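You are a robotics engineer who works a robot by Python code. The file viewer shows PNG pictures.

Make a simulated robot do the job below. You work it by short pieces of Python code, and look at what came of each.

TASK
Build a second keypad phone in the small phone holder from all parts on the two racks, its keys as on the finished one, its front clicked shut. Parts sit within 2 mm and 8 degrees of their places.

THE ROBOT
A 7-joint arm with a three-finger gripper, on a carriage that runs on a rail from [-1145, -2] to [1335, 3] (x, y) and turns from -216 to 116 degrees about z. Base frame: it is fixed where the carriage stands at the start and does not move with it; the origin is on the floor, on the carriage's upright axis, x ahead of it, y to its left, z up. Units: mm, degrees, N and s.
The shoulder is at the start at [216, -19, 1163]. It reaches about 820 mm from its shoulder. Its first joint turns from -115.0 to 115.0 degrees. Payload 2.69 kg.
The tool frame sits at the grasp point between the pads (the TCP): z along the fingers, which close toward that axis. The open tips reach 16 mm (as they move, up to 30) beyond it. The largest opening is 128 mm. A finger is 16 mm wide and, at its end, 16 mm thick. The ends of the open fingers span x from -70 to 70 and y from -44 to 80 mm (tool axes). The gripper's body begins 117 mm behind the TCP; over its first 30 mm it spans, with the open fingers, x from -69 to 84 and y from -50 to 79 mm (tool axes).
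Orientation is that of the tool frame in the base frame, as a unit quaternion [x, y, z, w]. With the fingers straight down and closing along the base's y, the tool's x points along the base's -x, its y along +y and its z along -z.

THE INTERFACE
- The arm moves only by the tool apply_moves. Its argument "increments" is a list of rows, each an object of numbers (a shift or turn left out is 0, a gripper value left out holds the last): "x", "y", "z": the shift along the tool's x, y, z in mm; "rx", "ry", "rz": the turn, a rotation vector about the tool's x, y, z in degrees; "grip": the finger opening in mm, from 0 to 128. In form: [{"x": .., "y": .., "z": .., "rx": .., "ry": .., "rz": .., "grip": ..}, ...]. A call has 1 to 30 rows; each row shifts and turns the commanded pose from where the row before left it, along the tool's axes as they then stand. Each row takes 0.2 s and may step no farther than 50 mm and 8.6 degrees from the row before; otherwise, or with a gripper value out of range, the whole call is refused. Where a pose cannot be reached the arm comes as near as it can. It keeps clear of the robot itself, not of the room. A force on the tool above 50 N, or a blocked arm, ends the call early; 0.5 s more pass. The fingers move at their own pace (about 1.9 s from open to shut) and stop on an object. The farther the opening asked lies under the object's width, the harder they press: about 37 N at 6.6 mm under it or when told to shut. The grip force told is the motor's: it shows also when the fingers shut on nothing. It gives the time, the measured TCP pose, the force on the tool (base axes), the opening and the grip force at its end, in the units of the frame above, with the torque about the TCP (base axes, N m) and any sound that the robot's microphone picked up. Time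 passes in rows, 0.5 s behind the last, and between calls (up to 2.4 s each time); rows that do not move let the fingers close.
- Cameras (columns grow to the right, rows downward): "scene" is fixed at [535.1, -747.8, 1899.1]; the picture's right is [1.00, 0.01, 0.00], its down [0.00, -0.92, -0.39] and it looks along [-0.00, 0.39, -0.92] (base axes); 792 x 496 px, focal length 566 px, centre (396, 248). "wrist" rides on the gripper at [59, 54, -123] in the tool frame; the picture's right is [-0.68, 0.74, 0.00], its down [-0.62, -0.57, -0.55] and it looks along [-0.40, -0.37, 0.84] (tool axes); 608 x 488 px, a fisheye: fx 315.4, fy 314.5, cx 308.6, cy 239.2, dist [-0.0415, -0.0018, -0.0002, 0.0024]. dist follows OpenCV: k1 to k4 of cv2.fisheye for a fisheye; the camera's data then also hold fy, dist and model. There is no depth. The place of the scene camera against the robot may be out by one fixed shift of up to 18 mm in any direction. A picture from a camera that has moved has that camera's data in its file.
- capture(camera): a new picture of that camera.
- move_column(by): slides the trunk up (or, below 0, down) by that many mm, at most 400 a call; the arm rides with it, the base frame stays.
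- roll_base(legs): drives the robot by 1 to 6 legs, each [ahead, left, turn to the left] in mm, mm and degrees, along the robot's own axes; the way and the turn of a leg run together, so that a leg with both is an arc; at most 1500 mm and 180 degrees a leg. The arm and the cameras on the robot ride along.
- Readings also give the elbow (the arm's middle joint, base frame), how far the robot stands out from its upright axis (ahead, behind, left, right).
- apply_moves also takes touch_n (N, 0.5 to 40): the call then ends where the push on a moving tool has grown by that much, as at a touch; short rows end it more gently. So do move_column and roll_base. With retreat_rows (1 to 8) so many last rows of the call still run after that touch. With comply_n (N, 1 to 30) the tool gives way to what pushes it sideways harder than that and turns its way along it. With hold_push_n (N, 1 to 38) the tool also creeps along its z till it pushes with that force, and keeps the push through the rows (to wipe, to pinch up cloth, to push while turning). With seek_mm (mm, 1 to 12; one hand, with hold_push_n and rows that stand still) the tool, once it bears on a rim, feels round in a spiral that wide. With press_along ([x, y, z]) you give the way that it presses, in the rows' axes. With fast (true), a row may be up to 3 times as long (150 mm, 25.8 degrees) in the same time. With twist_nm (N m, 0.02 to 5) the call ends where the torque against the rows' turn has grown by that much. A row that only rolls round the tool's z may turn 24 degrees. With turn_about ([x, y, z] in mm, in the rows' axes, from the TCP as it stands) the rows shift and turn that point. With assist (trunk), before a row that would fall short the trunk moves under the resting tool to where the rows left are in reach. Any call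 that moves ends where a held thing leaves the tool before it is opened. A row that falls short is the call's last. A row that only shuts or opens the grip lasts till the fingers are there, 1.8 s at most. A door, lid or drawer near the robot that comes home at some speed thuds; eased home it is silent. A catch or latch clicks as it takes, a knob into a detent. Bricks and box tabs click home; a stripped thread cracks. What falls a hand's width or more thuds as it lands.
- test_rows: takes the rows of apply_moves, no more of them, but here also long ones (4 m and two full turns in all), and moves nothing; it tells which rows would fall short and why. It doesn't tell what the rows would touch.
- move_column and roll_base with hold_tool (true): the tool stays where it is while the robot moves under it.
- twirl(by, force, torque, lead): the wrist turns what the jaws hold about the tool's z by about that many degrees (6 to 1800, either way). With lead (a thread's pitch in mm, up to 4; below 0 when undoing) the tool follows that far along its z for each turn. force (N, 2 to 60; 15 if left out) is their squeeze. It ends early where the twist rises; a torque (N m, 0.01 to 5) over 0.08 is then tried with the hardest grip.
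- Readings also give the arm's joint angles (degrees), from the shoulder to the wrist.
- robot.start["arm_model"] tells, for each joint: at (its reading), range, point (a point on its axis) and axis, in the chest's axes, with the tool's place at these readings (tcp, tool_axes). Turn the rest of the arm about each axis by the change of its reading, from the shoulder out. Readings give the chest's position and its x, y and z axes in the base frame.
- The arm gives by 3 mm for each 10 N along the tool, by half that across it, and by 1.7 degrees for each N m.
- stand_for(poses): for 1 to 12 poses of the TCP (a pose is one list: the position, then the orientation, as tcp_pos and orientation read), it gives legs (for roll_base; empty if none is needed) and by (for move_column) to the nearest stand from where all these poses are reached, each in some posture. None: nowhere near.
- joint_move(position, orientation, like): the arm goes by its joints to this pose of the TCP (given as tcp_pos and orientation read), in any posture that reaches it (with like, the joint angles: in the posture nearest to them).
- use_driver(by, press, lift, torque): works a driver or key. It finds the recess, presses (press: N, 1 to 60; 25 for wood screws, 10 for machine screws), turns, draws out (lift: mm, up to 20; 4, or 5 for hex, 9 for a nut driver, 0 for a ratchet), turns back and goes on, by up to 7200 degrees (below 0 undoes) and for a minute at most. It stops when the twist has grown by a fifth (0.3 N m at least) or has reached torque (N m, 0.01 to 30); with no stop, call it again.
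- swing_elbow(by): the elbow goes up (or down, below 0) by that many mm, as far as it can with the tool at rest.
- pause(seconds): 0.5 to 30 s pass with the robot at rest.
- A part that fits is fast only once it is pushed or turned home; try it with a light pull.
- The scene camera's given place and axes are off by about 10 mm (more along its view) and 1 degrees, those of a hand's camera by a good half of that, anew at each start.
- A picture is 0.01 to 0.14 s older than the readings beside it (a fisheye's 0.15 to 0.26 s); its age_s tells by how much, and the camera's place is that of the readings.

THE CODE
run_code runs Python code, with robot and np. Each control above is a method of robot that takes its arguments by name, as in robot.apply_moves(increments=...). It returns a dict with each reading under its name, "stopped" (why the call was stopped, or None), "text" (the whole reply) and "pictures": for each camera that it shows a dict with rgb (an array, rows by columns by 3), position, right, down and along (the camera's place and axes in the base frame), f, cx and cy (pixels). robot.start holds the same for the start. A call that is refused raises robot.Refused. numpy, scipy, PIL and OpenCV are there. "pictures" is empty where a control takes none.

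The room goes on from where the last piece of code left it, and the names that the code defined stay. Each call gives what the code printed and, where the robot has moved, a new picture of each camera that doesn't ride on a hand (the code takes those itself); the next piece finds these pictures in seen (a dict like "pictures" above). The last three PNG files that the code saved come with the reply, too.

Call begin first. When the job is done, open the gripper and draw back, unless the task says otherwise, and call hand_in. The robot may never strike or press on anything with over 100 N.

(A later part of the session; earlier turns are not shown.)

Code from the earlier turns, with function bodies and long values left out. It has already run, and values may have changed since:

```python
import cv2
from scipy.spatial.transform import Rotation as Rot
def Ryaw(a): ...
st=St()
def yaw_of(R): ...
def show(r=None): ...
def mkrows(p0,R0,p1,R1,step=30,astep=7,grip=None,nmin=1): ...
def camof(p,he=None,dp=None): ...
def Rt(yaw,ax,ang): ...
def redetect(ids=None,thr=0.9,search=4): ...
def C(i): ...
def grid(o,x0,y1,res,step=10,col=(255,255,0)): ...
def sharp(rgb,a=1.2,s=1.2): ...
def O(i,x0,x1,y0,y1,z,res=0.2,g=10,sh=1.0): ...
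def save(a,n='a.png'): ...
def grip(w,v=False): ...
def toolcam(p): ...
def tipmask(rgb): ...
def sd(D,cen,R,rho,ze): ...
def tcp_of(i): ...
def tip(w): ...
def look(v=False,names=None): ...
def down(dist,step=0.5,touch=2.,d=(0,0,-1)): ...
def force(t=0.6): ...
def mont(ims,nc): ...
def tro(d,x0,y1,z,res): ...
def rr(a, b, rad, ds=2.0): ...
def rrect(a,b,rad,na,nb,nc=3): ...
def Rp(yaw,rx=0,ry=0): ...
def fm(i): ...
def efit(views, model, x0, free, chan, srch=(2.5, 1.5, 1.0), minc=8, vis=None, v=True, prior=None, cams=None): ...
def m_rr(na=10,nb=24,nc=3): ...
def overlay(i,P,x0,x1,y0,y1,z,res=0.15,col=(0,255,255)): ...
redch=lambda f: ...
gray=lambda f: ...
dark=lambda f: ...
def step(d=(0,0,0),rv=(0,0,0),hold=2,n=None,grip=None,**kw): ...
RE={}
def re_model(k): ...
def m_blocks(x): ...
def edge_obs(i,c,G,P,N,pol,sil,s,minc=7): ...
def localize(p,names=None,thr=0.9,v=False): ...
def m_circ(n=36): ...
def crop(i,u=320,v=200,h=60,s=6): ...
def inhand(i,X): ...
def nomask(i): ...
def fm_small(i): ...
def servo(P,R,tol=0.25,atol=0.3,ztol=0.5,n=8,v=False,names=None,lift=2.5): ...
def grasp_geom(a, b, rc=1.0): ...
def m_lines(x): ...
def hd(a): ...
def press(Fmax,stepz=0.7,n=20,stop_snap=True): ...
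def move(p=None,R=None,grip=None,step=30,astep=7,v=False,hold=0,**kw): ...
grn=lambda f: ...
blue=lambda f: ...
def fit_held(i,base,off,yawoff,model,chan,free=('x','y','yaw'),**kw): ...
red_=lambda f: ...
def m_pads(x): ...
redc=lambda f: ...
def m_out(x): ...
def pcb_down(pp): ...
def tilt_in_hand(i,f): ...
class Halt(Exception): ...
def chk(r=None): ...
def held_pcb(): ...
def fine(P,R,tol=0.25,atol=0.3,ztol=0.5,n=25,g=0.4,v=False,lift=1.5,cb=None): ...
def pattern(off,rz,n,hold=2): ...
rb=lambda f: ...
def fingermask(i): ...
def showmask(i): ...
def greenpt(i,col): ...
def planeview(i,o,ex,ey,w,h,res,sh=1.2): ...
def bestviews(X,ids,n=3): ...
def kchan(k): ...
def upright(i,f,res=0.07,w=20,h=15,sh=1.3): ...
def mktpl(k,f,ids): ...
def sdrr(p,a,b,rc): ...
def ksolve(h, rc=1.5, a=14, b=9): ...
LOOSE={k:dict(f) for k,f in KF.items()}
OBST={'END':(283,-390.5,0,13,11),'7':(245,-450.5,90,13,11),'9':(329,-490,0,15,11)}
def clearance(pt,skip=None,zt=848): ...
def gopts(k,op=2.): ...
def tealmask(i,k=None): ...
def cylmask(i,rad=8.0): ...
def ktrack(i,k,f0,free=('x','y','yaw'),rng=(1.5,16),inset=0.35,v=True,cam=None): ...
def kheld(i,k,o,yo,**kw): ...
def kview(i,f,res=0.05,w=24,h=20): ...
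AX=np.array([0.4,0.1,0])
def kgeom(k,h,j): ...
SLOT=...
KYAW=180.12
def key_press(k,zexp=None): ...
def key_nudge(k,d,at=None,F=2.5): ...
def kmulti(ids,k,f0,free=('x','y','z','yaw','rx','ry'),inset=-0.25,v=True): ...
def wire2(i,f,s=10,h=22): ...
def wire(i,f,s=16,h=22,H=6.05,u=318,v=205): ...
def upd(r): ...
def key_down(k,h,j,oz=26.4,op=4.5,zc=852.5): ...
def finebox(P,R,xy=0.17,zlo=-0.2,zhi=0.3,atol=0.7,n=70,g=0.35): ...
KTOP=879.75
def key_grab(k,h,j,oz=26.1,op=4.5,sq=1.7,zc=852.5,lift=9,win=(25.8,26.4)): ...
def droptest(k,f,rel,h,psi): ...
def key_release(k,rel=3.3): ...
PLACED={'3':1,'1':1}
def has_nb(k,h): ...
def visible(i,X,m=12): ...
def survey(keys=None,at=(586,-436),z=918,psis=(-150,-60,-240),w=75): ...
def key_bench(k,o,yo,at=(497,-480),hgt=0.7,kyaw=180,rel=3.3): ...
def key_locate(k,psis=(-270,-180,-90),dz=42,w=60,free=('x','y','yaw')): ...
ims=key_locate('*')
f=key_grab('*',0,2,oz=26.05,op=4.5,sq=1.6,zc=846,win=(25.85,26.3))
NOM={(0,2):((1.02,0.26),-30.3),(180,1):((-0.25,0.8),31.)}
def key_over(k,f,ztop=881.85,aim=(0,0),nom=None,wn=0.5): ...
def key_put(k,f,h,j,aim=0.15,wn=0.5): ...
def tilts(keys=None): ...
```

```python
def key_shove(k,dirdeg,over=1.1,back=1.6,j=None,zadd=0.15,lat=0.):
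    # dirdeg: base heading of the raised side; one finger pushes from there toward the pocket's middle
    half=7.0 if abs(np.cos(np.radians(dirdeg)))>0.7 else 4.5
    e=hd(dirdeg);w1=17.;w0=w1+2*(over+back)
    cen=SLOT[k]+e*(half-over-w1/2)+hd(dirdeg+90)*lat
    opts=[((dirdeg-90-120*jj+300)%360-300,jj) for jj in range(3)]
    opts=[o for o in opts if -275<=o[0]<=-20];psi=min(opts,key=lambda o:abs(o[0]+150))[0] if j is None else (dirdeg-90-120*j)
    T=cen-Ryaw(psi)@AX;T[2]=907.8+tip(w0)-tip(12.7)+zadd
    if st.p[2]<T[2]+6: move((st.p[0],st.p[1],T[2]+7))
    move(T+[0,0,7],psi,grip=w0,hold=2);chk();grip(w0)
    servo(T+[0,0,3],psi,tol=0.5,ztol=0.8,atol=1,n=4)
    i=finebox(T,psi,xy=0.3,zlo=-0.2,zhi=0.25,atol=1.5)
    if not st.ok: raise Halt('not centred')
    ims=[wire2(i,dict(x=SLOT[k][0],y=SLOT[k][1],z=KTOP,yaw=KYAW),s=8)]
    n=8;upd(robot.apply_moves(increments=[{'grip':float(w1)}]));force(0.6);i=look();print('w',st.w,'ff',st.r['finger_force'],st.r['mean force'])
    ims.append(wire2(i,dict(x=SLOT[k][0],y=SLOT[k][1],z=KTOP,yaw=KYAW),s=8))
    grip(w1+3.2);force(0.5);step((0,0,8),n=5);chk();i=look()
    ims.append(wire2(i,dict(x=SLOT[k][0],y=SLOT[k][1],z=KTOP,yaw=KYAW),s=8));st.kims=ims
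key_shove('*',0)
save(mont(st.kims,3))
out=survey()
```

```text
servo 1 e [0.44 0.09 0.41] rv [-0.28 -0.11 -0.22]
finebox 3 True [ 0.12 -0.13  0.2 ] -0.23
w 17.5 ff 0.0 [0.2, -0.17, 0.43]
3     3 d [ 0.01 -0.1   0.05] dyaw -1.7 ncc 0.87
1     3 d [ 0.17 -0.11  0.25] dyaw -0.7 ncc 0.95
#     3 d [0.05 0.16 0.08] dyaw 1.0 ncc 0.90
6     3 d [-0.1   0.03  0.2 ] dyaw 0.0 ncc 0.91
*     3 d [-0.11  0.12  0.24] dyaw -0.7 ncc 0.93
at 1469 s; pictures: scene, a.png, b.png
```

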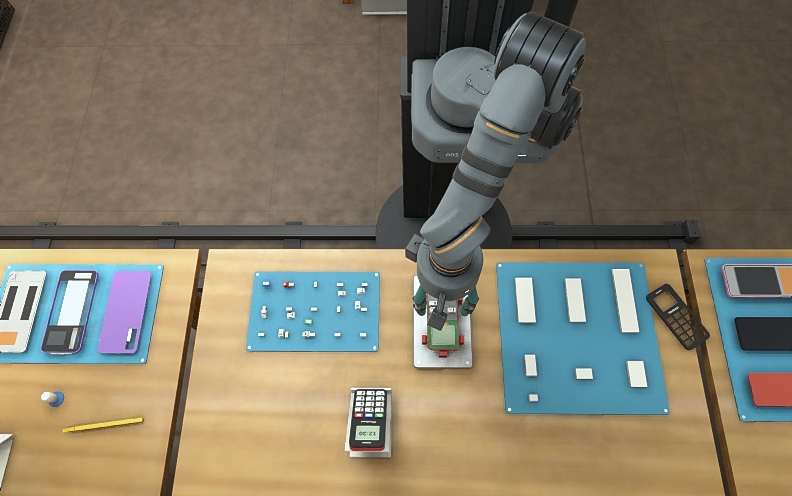

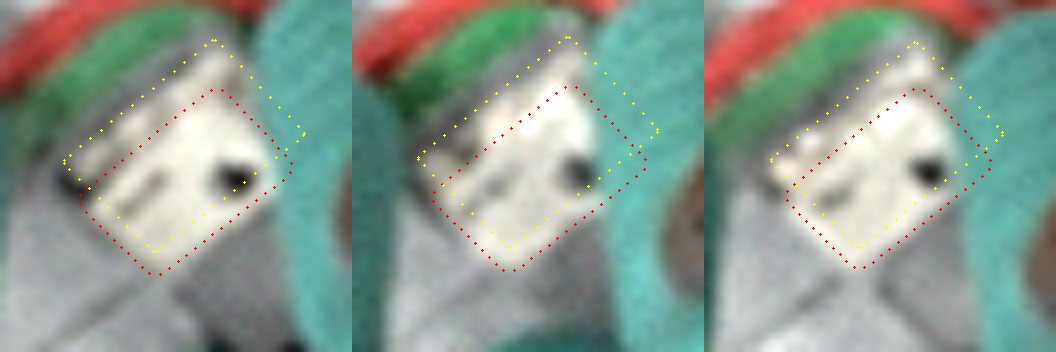

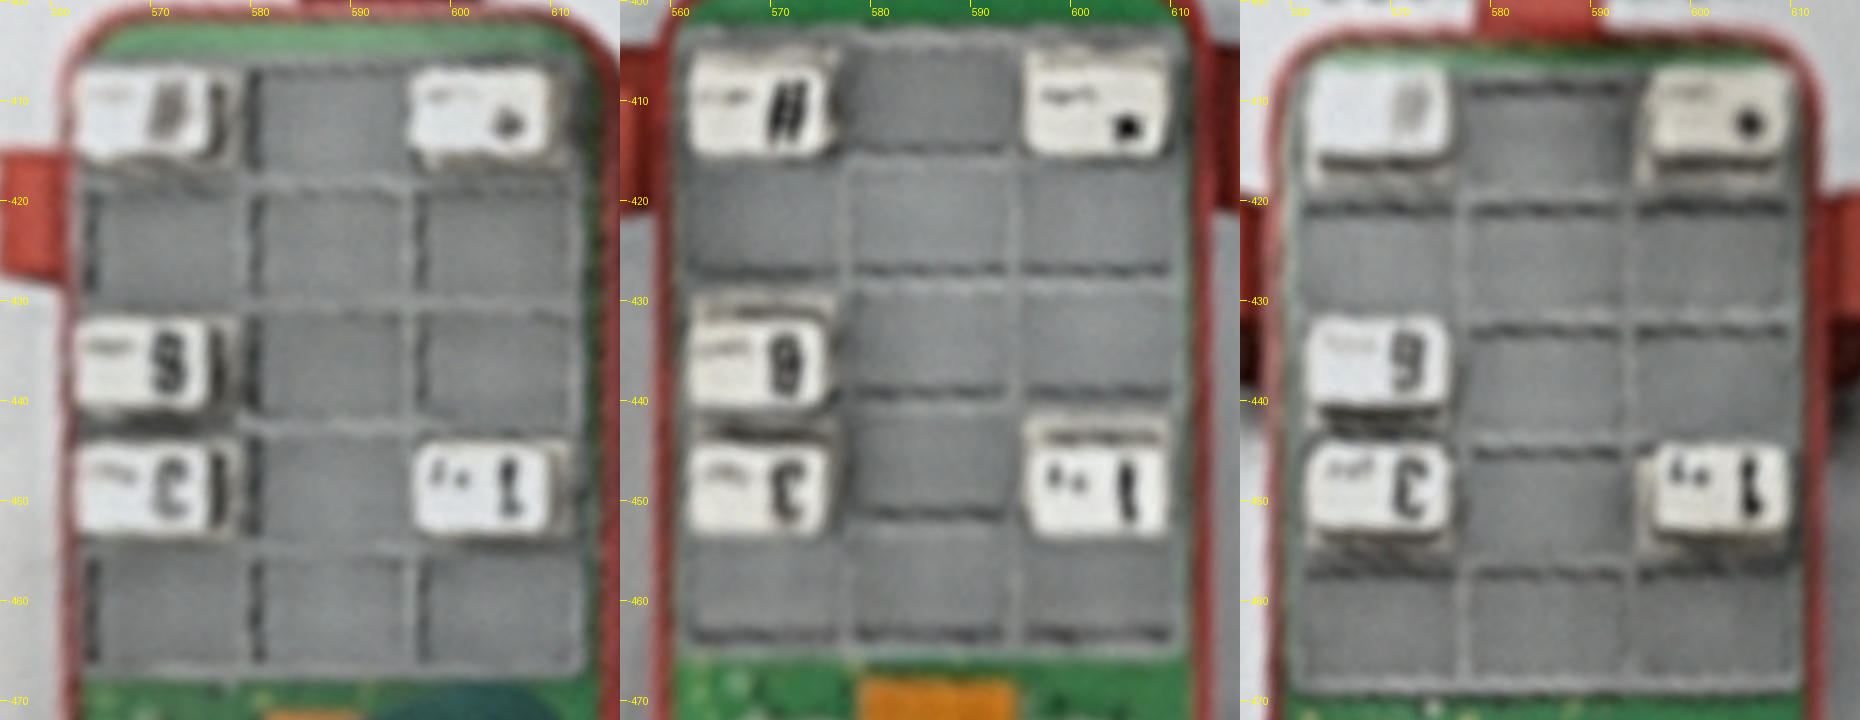

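```python
def gscan(k,op=1.5,hs=range(0,360,5)):
    f=LOOSE[k];out={}
    for h in hs:
        w,c=ksolve(h);cw=np.array([f['x'],f['y']])+Rp(f['yaw'])[:2,:2]@c
        out[h]=(round(float(min(clearance(cw+hd(f['yaw']+h+120*j)[:2]*(w/2+8+o_),k,f['z']-2.5) for j in range(3) for o_ in (0,op))),1),round(float(w),1))
    return out
for k in LOOSE:
    o=gscan(k,hs=range(0,120,5));print(k,{h:v[0] for h,v in o.items()})
print({h:v[1] for h,v in o.items()})
def drawmap(x0=225,x1=465,y0=-515,y1=-370,res=0.15,fing=()):
    im=np.full((int((y1-y0)/res),int((x1-x0)/res),3),255,np.uint8)
    px=lambda P:np.c_[(P[:,0]-x0)/res,(y1-P[:,1])/res].astype(np.int32)
    def box(x,y,a,b,yaw,col):
        P=np.array([[1,1],[-1,1],[-1,-1],[1,-1]])*[a/2,b/2]@Rp(yaw)[:2,:2].T+[x,y];cv2.fillConvexPoly(im,px(P),col)
    for k,x in RE.items():
        if k[0]=='q': box(x['x'],x['y'],x['a'],x['b'],0,(120,120,120))
    for k,x in LOOSE.items():
        box(x['x'],x['y'],14,9,x['yaw'],(255,200,120));cv2.putText(im,k,tuple(px(np.array([[x['x']-3,x['y']-2]]))[0].tolist()),0,0.7,(0,0,0),2)
    for k,(x,y,yw,a,b) in OBST.items():
        box(x,y,a,b,yw,(255,140,140));cv2.putText(im,k,tuple(px(np.array([[x-3,y-2]]))[0].tolist()),0,0.7,(0,0,0),2)
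    for p in fing: cv2.circle(im,tuple(px(np.array([p[:2]]))[0].tolist()),int(8/res),(0,150,0),1)
    return grid(im,x0,y1,res,10)
save(drawmap())
```

```text
MENU {0: 17.4, 5: 17.3, 10: 16.3, 15: 15.1, 20: 13.8, 25: 12.4, 30: 11.0, 35: 9.7, 40: 8.6, 45: 7.8, 50: 7.4, 55: 7.3, 60: 7.2, 65: 7.2, 70: 7.1, 75: 7.3, 80: 7.9, 85: 8.9, 90: 10.1, 95: 11.4, 100: 12.8, 105: 14.1, 110: 15.2, 115: 16.3}
5 {0: -3.2, 5: -4.3, 10: -5.5, 15: -6.6, 20: -7.7, 25: -8.3, 30: -8.4, 35: -8.4, 40: -8.4, 45: -8.4, 50: -8.4, 55: -8.3, 60: -8.2, 65: -8.0, 70: -7.7, 75: -6.8, 80: -5.5, 85: -4.3, 90: -2.9, 95: -1.4, 100: 0.2, 105: -0.2, 110: -1.3, 115: -2.2}
2 {0: -9.1, 5: -9.2, 10: -9.3, 15: -8.2, 20: -7.3, 25: -6.2, 30: -5.3, 35: -4.3, 40: -3.4, 45: -2.3, 50: -1.2, 55: -0.5, 60: -1.2, 65: -2.9, 70: -4.6, 75: -6.2, 80: -7.4, 85: -8.3, 90: -9.3, 95: -10.4, 100: -10.1, 105: -9.6, 110: -9.4, 115: -9.2}
8 {0: -5.4, 5: -6.6, 10: -7.8, 15: -9.0, 20: -9.6, 25: -9.8, 30: -10.0, 35: -10.1, 40: -10.3, 45: -10.5, 50: -10.7, 55: -10.4, 60: -9.2, 65: -8.3, 70: -7.4, 75: -6.5, 80: -5.6, 85: -4.6, 90: -3.7, 95: -2.6, 100: -1.4, 105: -2.4, 110: -3.5, 115: -4.4}
CALL {0: -2.1, 5: -1.5, 10: -0.8, 15: -0.6, 20: -0.7, 25: -0.7, 30: -0.6, 35: -0.3, 40: 0.2, 45: 0.2, 50: -0.5, 55: -0.9, 60: -1.2, 65: -1.4, 70: -1.6, 75: -1.7, 80: -1.9, 85: -2.0, 90: -2.1, 95: -2.1, 100: -2.2, 105: -2.3, 110: -2.4, 115: -2.4}
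4 {0: -8.7, 5: -7.4, 10: -6.0, 15: -4.7, 20: -3.6, 25: -2.5, 30: -1.4, 35: -0.5, 40: 0.5, 45: 1.5, 50: 2.4, 55: 0.7, 60: -1.0, 65: -2.6, 70: -4.2, 75: -5.5, 80: -6.5, 85: -7.3, 90: -8.2, 95: -9.2, 100: -10.3, 105: -10.8, 110: -10.8, 115: -9.8}
0 {0: -10.0, 5: -10.0, 10: -10.0, 15: -10.1, 20: -10.1, 25: -10.1, 30: -9.8, 35: -8.8, 40: -7.9, 45: -6.8, 50: -5.7, 55: -4.4, 60: -3.2, 65: -2.2, 70: -1.4, 75: -2.1, 80: -3.2, 85: -4.1, 90: -5.1, 95: -6.1, 100: -7.2, 105: -8.3, 110: -9.3, 115: -10.2}
{0: 12.7, 5: 12.7, 10: 12.8, 15: 12.9, 20: 13.0, 25: 13.1, 30: 13.1, 35: 13.1, 40: 13.0, 45: 12.9, 50: 12.8, 55: 12.7, 60: 12.7, 65: 12.7, 70: 12.8, 75: 12.9, 80: 13.0, 85: 13.1, 90: 13.1, 95: 13.1, 100: 13.0, 105: 12.9, 110: 12.8, 115: 12.7}
at 1469 s; pictures: a.png
```

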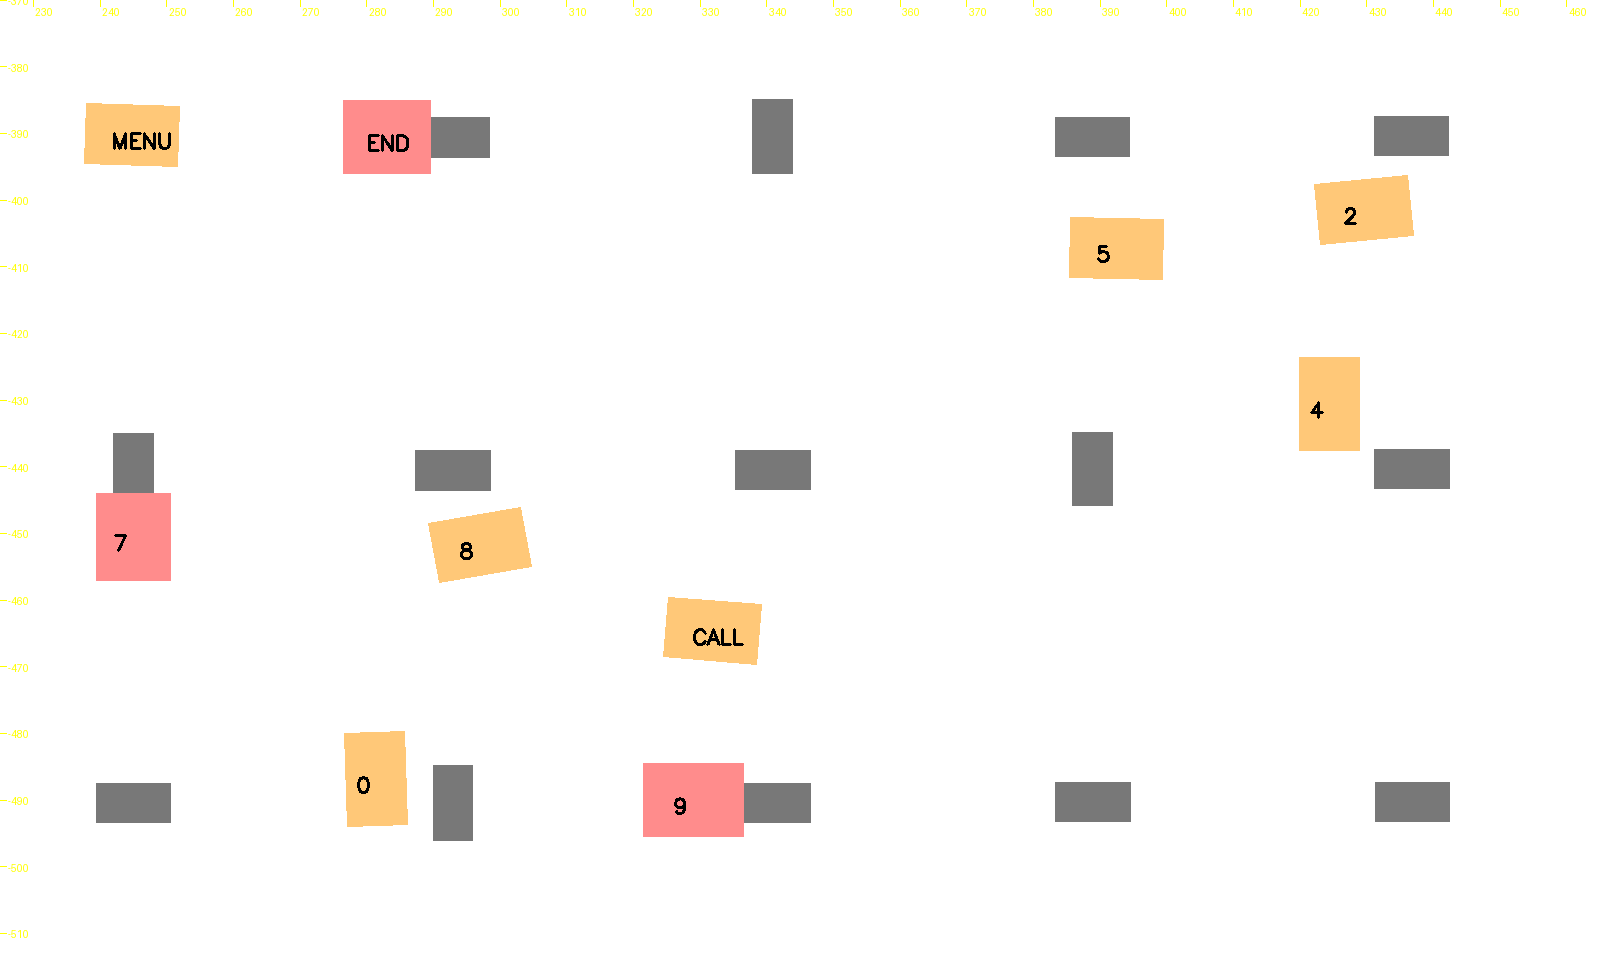

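```python
def clr(P,skip,zt=848):
    P=np.asarray(P,float);c=np.full(P.shape[:-1],99.)
    for k,x in RE.items():
        if k[0]=='q' and zt<852.6: c=np.minimum(c,sdrr(P-[x['x'],x['y']],x['a']+.3,x['b']+.3,0.01))
    for k,x in LOOSE.items():
        if k!=skip and zt<x['z']+0.3: c=np.minimum(c,sdrr((P-[x['x'],x['y']])@Rp(x['yaw'])[:2,:2],14.6,9.8,0.5))
    for k,(x,y,yw,a,b) in OBST.items():
        if k!=skip: c=np.minimum(c,sdrr((P-[x,y])@Rp(yw)[:2,:2],a,b,0.5))
    return c
def capture_opts(k,hs=(0,180,90,270),dhs=(-10,-5,0,5,10),m=1.3,top=4):
    f=LOOSE[k];K=np.array([f['x'],f['y']]);Rk=Rp(f['yaw'])[:2,:2];res=[]
    D=np.stack(np.meshgrid(np.arange(-12,12.1,0.5),np.arange(-12,12.1,0.5)),-1).reshape(-1,2)
    kp=rrect(15,10.5,0.3,5,3,1)[0][:,:2]
    for h in hs:
        for dh in dhs:
            w,c=ksolve(h);Rn=Rp(f['yaw']+dh)[:2,:2];cw=K+D+Rn@c
            E=np.array([hd(f['yaw']+dh+h+120*j)[:2] for j in range(3)])
            rs=np.arange(w/2+8,32,0.25)
            P=cw[:,None,None]+E[None,:,None]*rs[None,None,:,None]
            ck=(sdrr((P-K)@Rk,14,9,1.5)-8).min(1);co=(clr(P,k)-8).min(1)
            okr=(np.minimum.accumulate(ck[:,::-1],1)[:,::-1]>m);io=okr.argmax(1);has=okr.any(1)
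            cm=np.minimum.accumulate(co,1)[np.arange(len(D)),io]
            kc=np.min([clr(K+D[:,None]*t+(kp@Rp(f['yaw']+dh*t)[:2,:2].T)[None],k).min(1) for t in (0.33,0.66,1)],0)
            ok=has&(cm>m)&(kc>0.3)
            if ok.any():
                cost=np.where(ok,np.linalg.norm(D,axis=1)+abs(dh)*0.2,99);b=cost.argmin()
                res.append((round(float(cost[b]),1),h,dh,D[b].tolist(),round(float(2*(rs[io[b]]-8)),1),round(float(cm[b]),1)))
    res.sort();out=[]
    for h in hs: out+=[r for r in res if r[1]==h][:top]
    return out
for k in LOOSE:
    if k!='MENU': print(k,capture_opts(k,top=1))
```

```text
5 [(4.2, 0, -10, [2.0, -1.0], 20.2, 1.4), (11.0, 180, 5, [-8.0, -6.0], 31.2, 1.3), (4.0, 90, 10, [0.0, -2.0], 18.6, 1.6)]
2 [(18.3, 0, -10, [12.0, -11.0], 36.2, 1.3), (9.5, 180, -10, [-7.5, -0.5], 31.2, 1.5), (6.5, 270, 5, [-5.5, 0.0], 25.6, 1.3)]
8 [(6.7, 0, -10, [4.5, -1.5], 24.7, 1.4), (7.6, 90, 5, [1.0, -6.5], 23.1, 1.4)]
CALL [(4.5, 180, -10, [-2.0, 1.5], 20.2, 1.3), (12.1, 90, 5, [10.5, 3.5], 21.1, 1.3), (4.4, 270, 5, [-3.0, -1.5], 19.6, 1.3)]
4 [(2.0, 180, -10, [0.0, 0.0], 17.2, 1.5), (9.5, 90, 0, [0.0, -9.5], 28.1, 1.3), (3.0, 270, 0, [0.0, 3.0], 20.6, 1.6)]
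0 [(12.7, 0, -5, [-2.0, -11.5], 38.7, 1.4), (5.2, 180, 0, [-1.5, 5.0], 25.7, 1.5), (16.4, 90, 10, [-8.0, -12.0], 43.1, 1.4), (11.0, 270, 5, [0.0, 10.0], 32.1, 1.3)]
at 1469 s; pictures: none, as the robot has not moved
```

```python
def key_capture(k,h,dh,D,wo,j=None,oz=25.4,sq=1.6,tol=0.35):
    f=LOOSE[k];w,c=ksolve(h);ky=f['yaw']+dh;K=np.array([f['x'],f['y']])+D
    if j is None:
        j=[jj for jj in (2,1,0) if -285<=(ky+h-90-120*jj+300)%360-300<=-10][0]
    psi=ky+h-90-120*j;cw=K+Rp(ky)[:2,:2]@c-(Ryaw(psi)@AX)[:2]
    zg=f['z']+oz;zs=852.5+tip(wo)+1.5;zsafe=916 if st.p[0]>520 else 894
    if st.p[2]<zsafe-2: move((st.p[0],st.p[1],zsafe))
    move((cw[0],cw[1],zsafe),psi,grip=wo,hold=1);chk()
    if abs(st.w-wo)>0.8: grip(wo+4);grip(wo)
    i=servo((cw[0],cw[1],zs),psi,tol=0.4,ztol=0.8,atol=0.6,n=6)
    g=ktrack(i,k,f,rng=(1,4));st.kims=[wire2(i,g,s=8)]
    if np.hypot(g['x']-f['x'],g['y']-f['y'])>0.8: raise Halt('key elsewhere')
    r=down(st.vp[2]-zg-0.5,step=0.5,touch=2.)
    if r['stopped']: show();look();print('touch at',st.vp[2]-tip(st.w));raise Halt('touch')
    i=fine((cw[0],cw[1],zg),psi,tol=tol+0.2,ztol=0.3,atol=1.,n=20,lift=1.2)
    st.gcmd=w-sq;grip(st.gcmd);F=force(0.6);i=look()
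    g=ktrack(i,k,dict(x=K[0],y=K[1],z=f['z'],yaw=ky),rng=(1.5,16));st.kims.append(wire(i,g,s=8))
    print('j',j,'w',st.w,'ff',st.r['finger_force'],'F',F)
    LOOSE[k].update(x=g['x'],y=g['y'],yaw=g['yaw']%360)
    return g
def key_shift(k,g,at,kyaw=None,lift=5.,rel=3.3):
    o=g['o'];yo=g['yo'];psi=yaw_of(st.R) if kyaw is None else kyaw-yo;z0=LOOSE[k]['z']
    step((0,0,lift),n=4);chk();i=look();st.kims.append(wire(i,None,s=8))
    if st.r['finger_force']<1.2: raise Halt('weak grip')
    move((at[0],at[1],st.p[2]),step=4,hold=1);chk()
    if kyaw is not None: move(None,psi,astep=5,hold=1);chk()
    look();r=down(st.vp[2]-(850.6+0.6+o[2]),step=0.5,touch=1.5);force(0.5);i=look();P=st.vp+st.vR@o;print('key top above rest %.2f'%(P[2]-850.6),r['stopped'])
    grip(st.gcmd+rel);force(0.5);step((0,0,9),n=5);grip(26);force(0.5);j=look()
    g=ktrack(j,k,dict(x=P[0],y=P[1],z=850.6,yaw=yaw_of(st.vR)+yo),rng=(2.5,20));st.kims.append(wire2(j,g,s=8))
    LOOSE[k]=dict(x=g['x'],y=g['y'],z=850.6,yaw=g['yaw']%360)
    return g
print(capture_opts('4',hs=(180,),top=5))
g=key_capture('4',180,-7,np.array([-0.5,1.0]),18.5)
save(mont(st.kims,2))
```

```text
[(2.0, 180, -10, [0.0, 0.0], 17.2, 1.5), (2.1, 180, -5, [-1.0, -0.5], 17.2, 1.4), (2.5, 180, 0, [-2.0, -1.5], 20.7, 1.4), (4.6, 180, 5, [-3.0, -2.0], 23.7, 1.3), (6.9, 180, 10, [-4.5, -2.0], 27.2, 1.4)]
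servo 4 e [-0.1  -0.05  0.07] rv [-0.11 -0.22 -0.07]
4 925 xyz [ 424.58 -430.65  850.6 ] yaw 89.7 ncc 0.958 n 634 hand [-0.41  0.65 32.53] yo 156.7
fine 3 True [-0.18, -0.18, 0.05, -0.05]
4 930 xyz [ 424.44 -429.15  850.6 ] yaw 94.0 ncc 0.842 n 443 hand [ 1.05  0.97 25.28] yo 161.0
j 2 w 11.5 ff 2.1 F [ 0.03  0.   -0.1 ]
at 1486 s; pictures: scene, a.png
```

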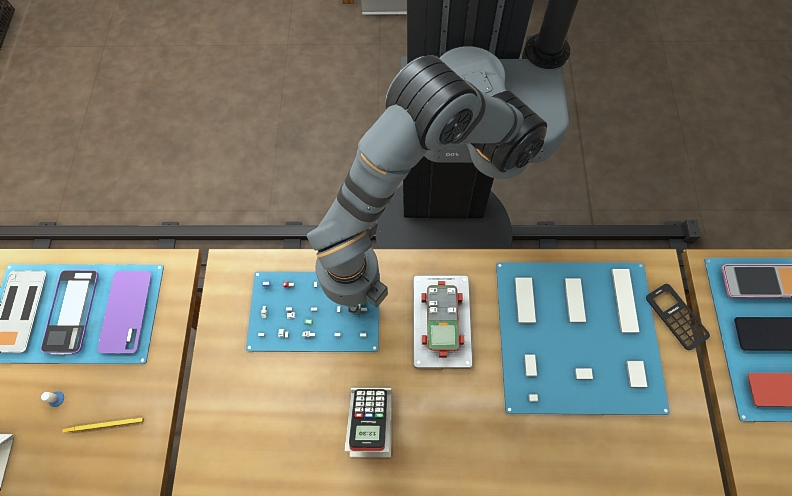

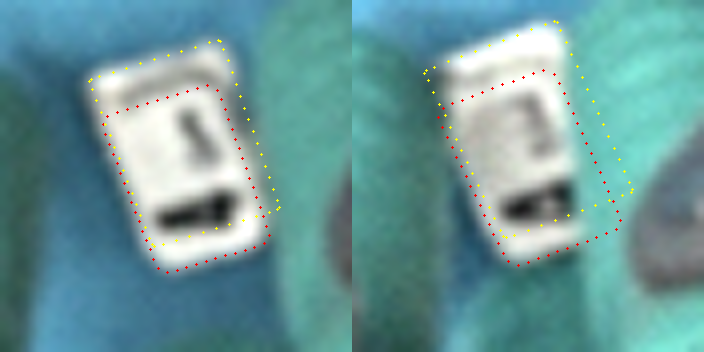

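```python
g=key_shift('4',g,(413,-465),lift=6.3)
save(mont(st.kims,4))
```

```text
key top above rest 0.12 None
4 934 xyz [ 414.15 -462.65  850.6 ] yaw 93.4 ncc 0.978 n 650 hand [ 1.63  1.59 34.47] yo 160.3
at 1496 s; pictures: scene, a.png
```

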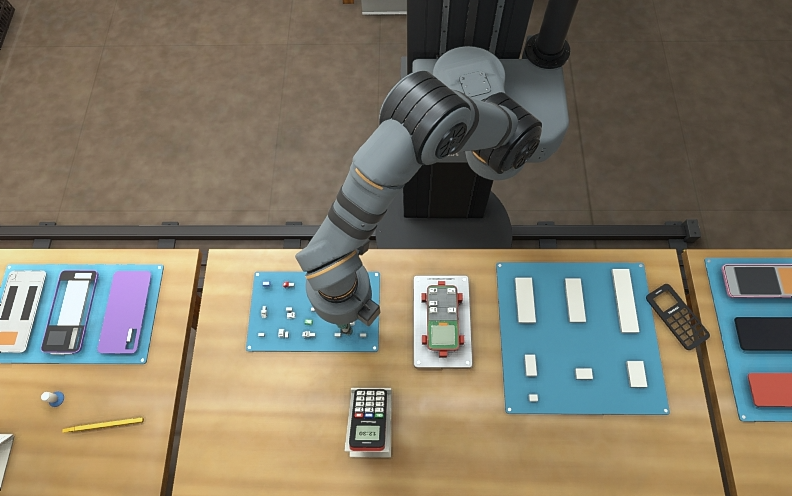

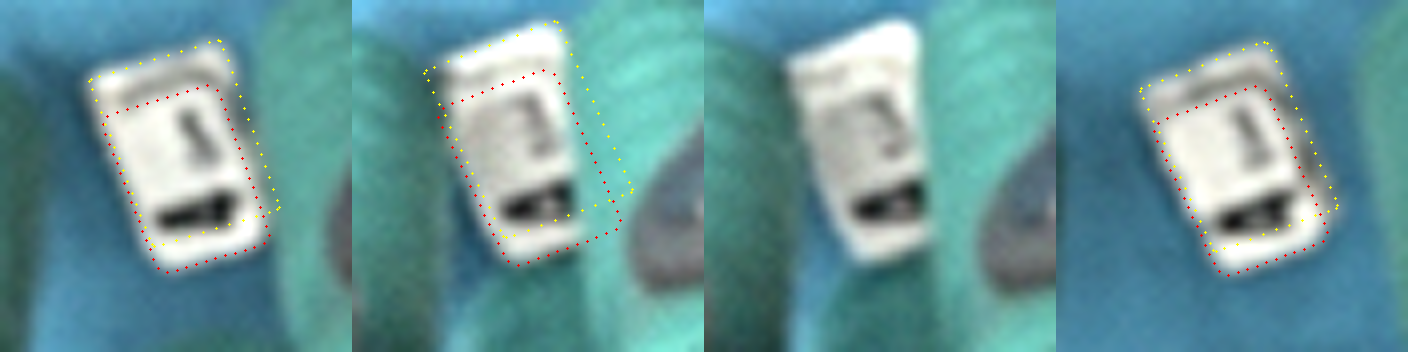

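```python
def do_key(k,h=0,j=2,zc=852.5,aim=0.3,wn=0.5,sv=True,oz=26.1):
    print(k,'room',gopts(k)[h])
    if gopts(k)[h]<1: raise Halt('no room')
    f=key_grab(k,h,j,oz=oz,op=4.5,sq=1.5,zc=zc,win=(25.9,26.35));st.f=f
    if np.linalg.norm(f['o'][:2]-NOM[(h,j)][0])>0.5 or abs(f['yo']-NOM[(h,j)][1])>4: save(mont(st.kims,3));raise Halt('askew')
    ims=st.kims[1:];st.kims=[]
    try: i,g=key_put(k,f,h,j,aim=aim,wn=wn)
    finally: save(mont(ims+st.kims,5))
    if sv: return survey()
out=do_key('4')
```

```text
4 room 9.2
servo 1 e [ 0.34 -0.39 -0.38] rv [-0.06  0.03  0.53]
fine 6 True [-0.19, -0.4, 0.1, 0.5]
w 12.4 ff 2.0 closed [ 1.1   0.33 26.08] -27.0 ncc 0.77
fine 1 True [0.07, -0.15, 0.04, 0.62]
w 12.5 ff 3.0 closed [ 1.06  0.25 26.07] -27.1 ncc 0.76
4 949 xyz [ 414.67 -462.16  859.56] yaw 97.1 ncc 0.799 n 510 hand [ 0.98  0.37 26.07] yo -26.8
neighbours ['1', '*'] ztop 882.0838790631404
servo 2 e [-1.4   0.07 -0.15] rv [-0.09  0.24 -0.33]
4 952 xyz [ 604.18 -436.28  885.24] yaw -180.8 ncc 0.939 n 515 hand [ 1.07  0.39 26.07] yo -29.9
finebox 15 True [0.02 0.02 0.15] 0.38
4 968 xyz [ 602.81 -436.22  882.24] yaw -181.0 ncc 0.939 n 517 hand [ 1.08  0.4  26.07] yo -30.1
err meas [-0.06  0.01] -1.1 blend [ -0.15   0.05 882.24]
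4 970 xyz [ 602.82 -436.35  879.75] yaw 179.7 ncc 0.919 n 650 hand [ 0.61  0.85 34.7 ] yo -29.3
landed err [-0.05 -0.11] -0.4
3     3 d [ 0.02 -0.09  0.15] dyaw -0.8 ncc 0.90
1     3 d [ 0.18 -0.22  0.12] dyaw -0.4 ncc 0.95
#     3 d [0.11 0.21 0.06] dyaw 0.1 ncc 0.91
6     3 d [-0.12  0.06  0.09] dyaw 0.1 ncc 0.91
*     3 d [-0.06  0.14  0.06] dyaw -0.9 ncc 0.93
4     3 d [0.37 0.01 1.03] dyaw -0.4 ncc 0.93
at 1555 s; pictures: scene, a.png, b.png
```

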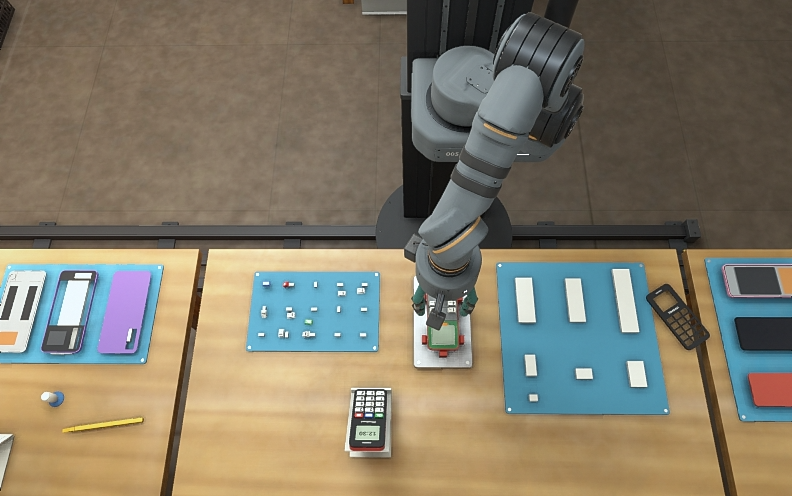

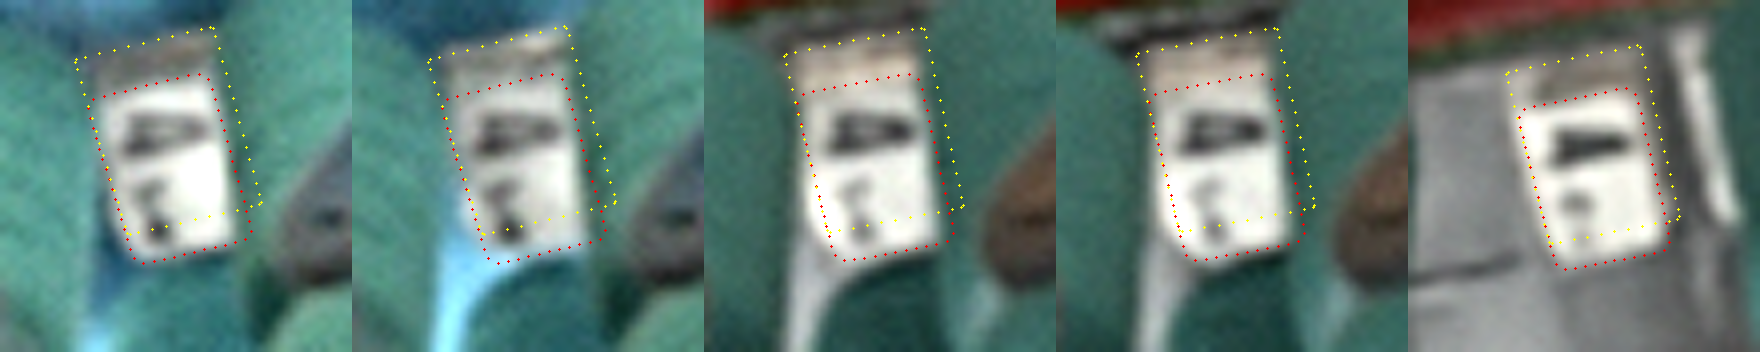

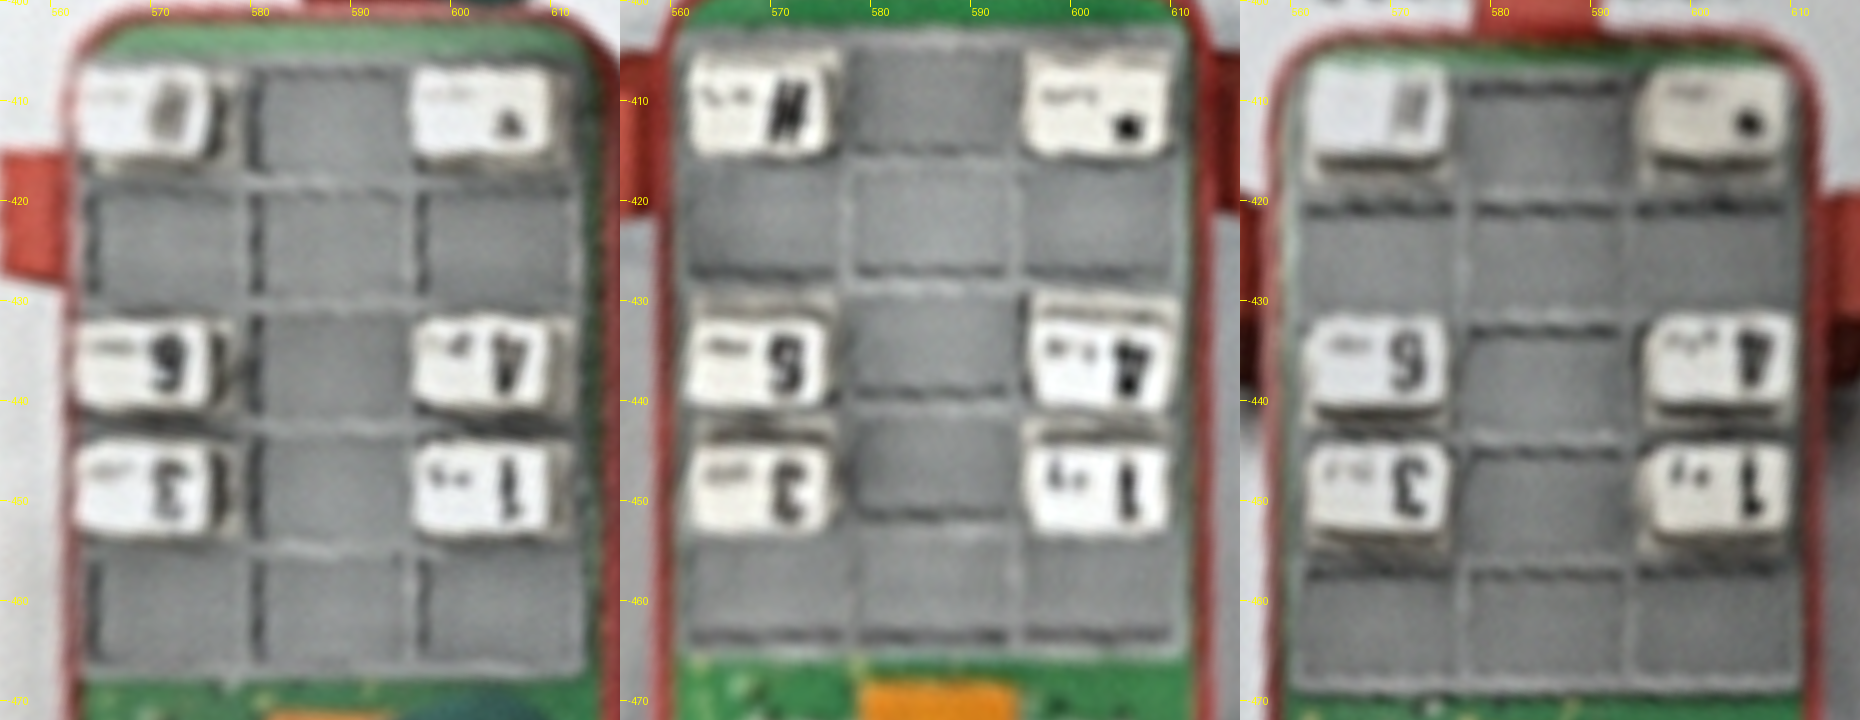

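```python
def finebox(P,R,xy=0.17,zlo=-0.2,zhi=0.3,atol=0.7,n=70,g=0.35,o=(0,0,27)):
    if np.isscalar(R): R=Ryaw(R)
    o=np.array(o,float);P=np.array(P,float)+R@o
    for k in range(n):
        i=look();e=P-st.vp-st.vR@o;rv=Rot.from_matrix(R@st.vR.T).as_rotvec(degrees=True)
        relax=1+max(0,k-25)/40
        ok=max(abs(e[0]),abs(e[1]))<xy*relax and zlo*relax<-e[2]<zhi*relax and abs(rv[2])<atol
        if ok or k==n-1: break
        if np.hypot(rv[0],rv[1])<0.45: rv[:2]=0
        if abs(rv[2])<atol*0.7: rv[2]=0
        d=e*g+np.sign(e)*np.maximum(np.abs(e)-1,0)*(1-g)
        R1=Rot.from_rotvec(rv*0.6,degrees=True).as_matrix()@st.R
        if k%2==1: rows=mkrows(np.zeros(3),st.R,d+[0,0,1.5],R1,30,7)+[{}]+mkrows(np.zeros(3),R1,[0,0,-1.5],R1,30,7,nmin=2)+[{}]*2
        else: rows=mkrows(np.zeros(3),st.R,d,R1,30,7)+[{}]*2
        upd(robot.apply_moves(increments=rows));chk()
    st.ok=ok;print('finebox',k,ok,(-e).round(2),rv.round(2))
    return i
key_shove('4',0)
save(mont(st.kims,3))
out=survey()
```

```text
servo 3 e [-0.46 -0.4  -1.09] rv [ 0.09  0.23 -0.31]
finebox 40 True [ 0.21 -0.09 -0.09] [ 0.11  0.23 -0.29]
w 16.8 ff 0.1 [0.23, 0.12, 0.05]
3     3 d [ 0.02 -0.1   0.08] dyaw -1.6 ncc 0.88
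1     3 d [ 0.13 -0.22  0.07] dyaw -1.3 ncc 0.94
#     3 d [0.05 0.12 0.18] dyaw -0.0 ncc 0.89
6     3 d [-0.11  0.04  0.09] dyaw 0.0 ncc 0.90
*     3 d [0.08 0.19 0.03] dyaw -0.4 ncc 0.93
4     3 d [ 0.26 -0.04  0.73] dyaw 0.4 ncc 0.92
at 1620 s; pictures: scene, a.png, b.png
```

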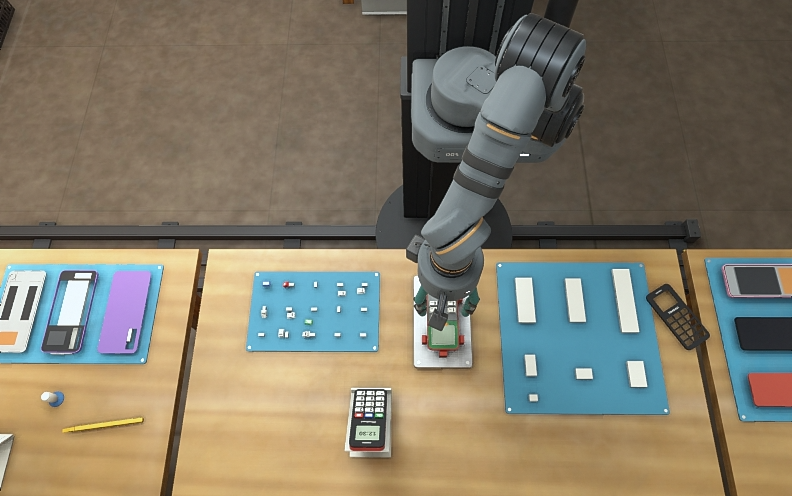

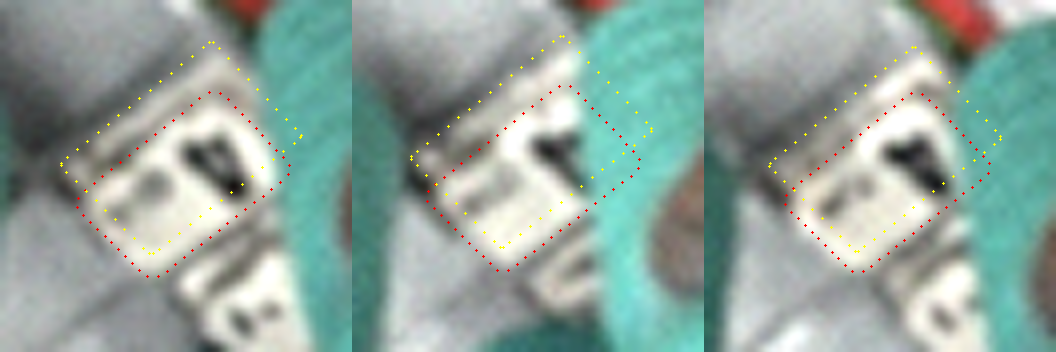

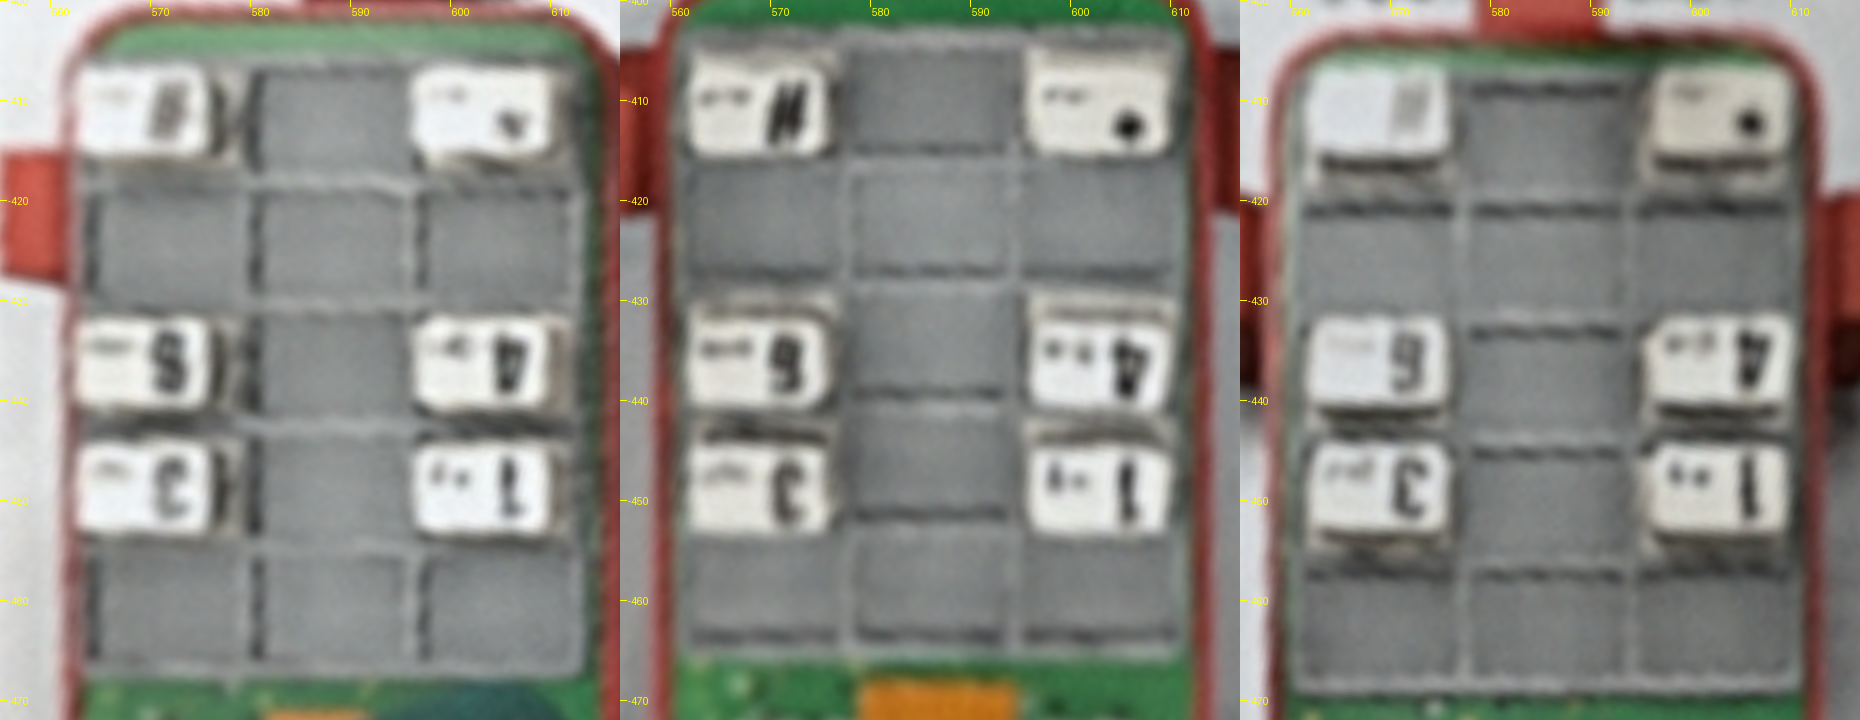

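```python
key_shove('4',0,over=1.8,back=1.2)
save(mont(st.kims,3))
out=survey()
```

```text
servo 3 e [-0.34  0.19  0.13] rv [-0.02  0.05 -0.01]
finebox 2 True [-0.2   0.18  0.04] [-0.05  0.09 -0.02]
w 17.1 ff 0.0 [-0.19, 0.46, 0.02]
3     3 d [ 0.01 -0.1   0.  ] dyaw -0.9 ncc 0.89
1     3 d [ 0.15 -0.26 -0.01] dyaw -0.6 ncc 0.94
#     3 d [ 0.09  0.15 -0.02] dyaw 0.8 ncc 0.90
6     3 d [-0.15  0.03 -0.06] dyaw 0.0 ncc 0.91
*     3 d [0.1  0.15 0.01] dyaw -0.6 ncc 0.93
4     3 d [ 0.25 -0.08  0.74] dyaw 0.7 ncc 0.93
at 1647 s; pictures: scene, a.png, b.png
```

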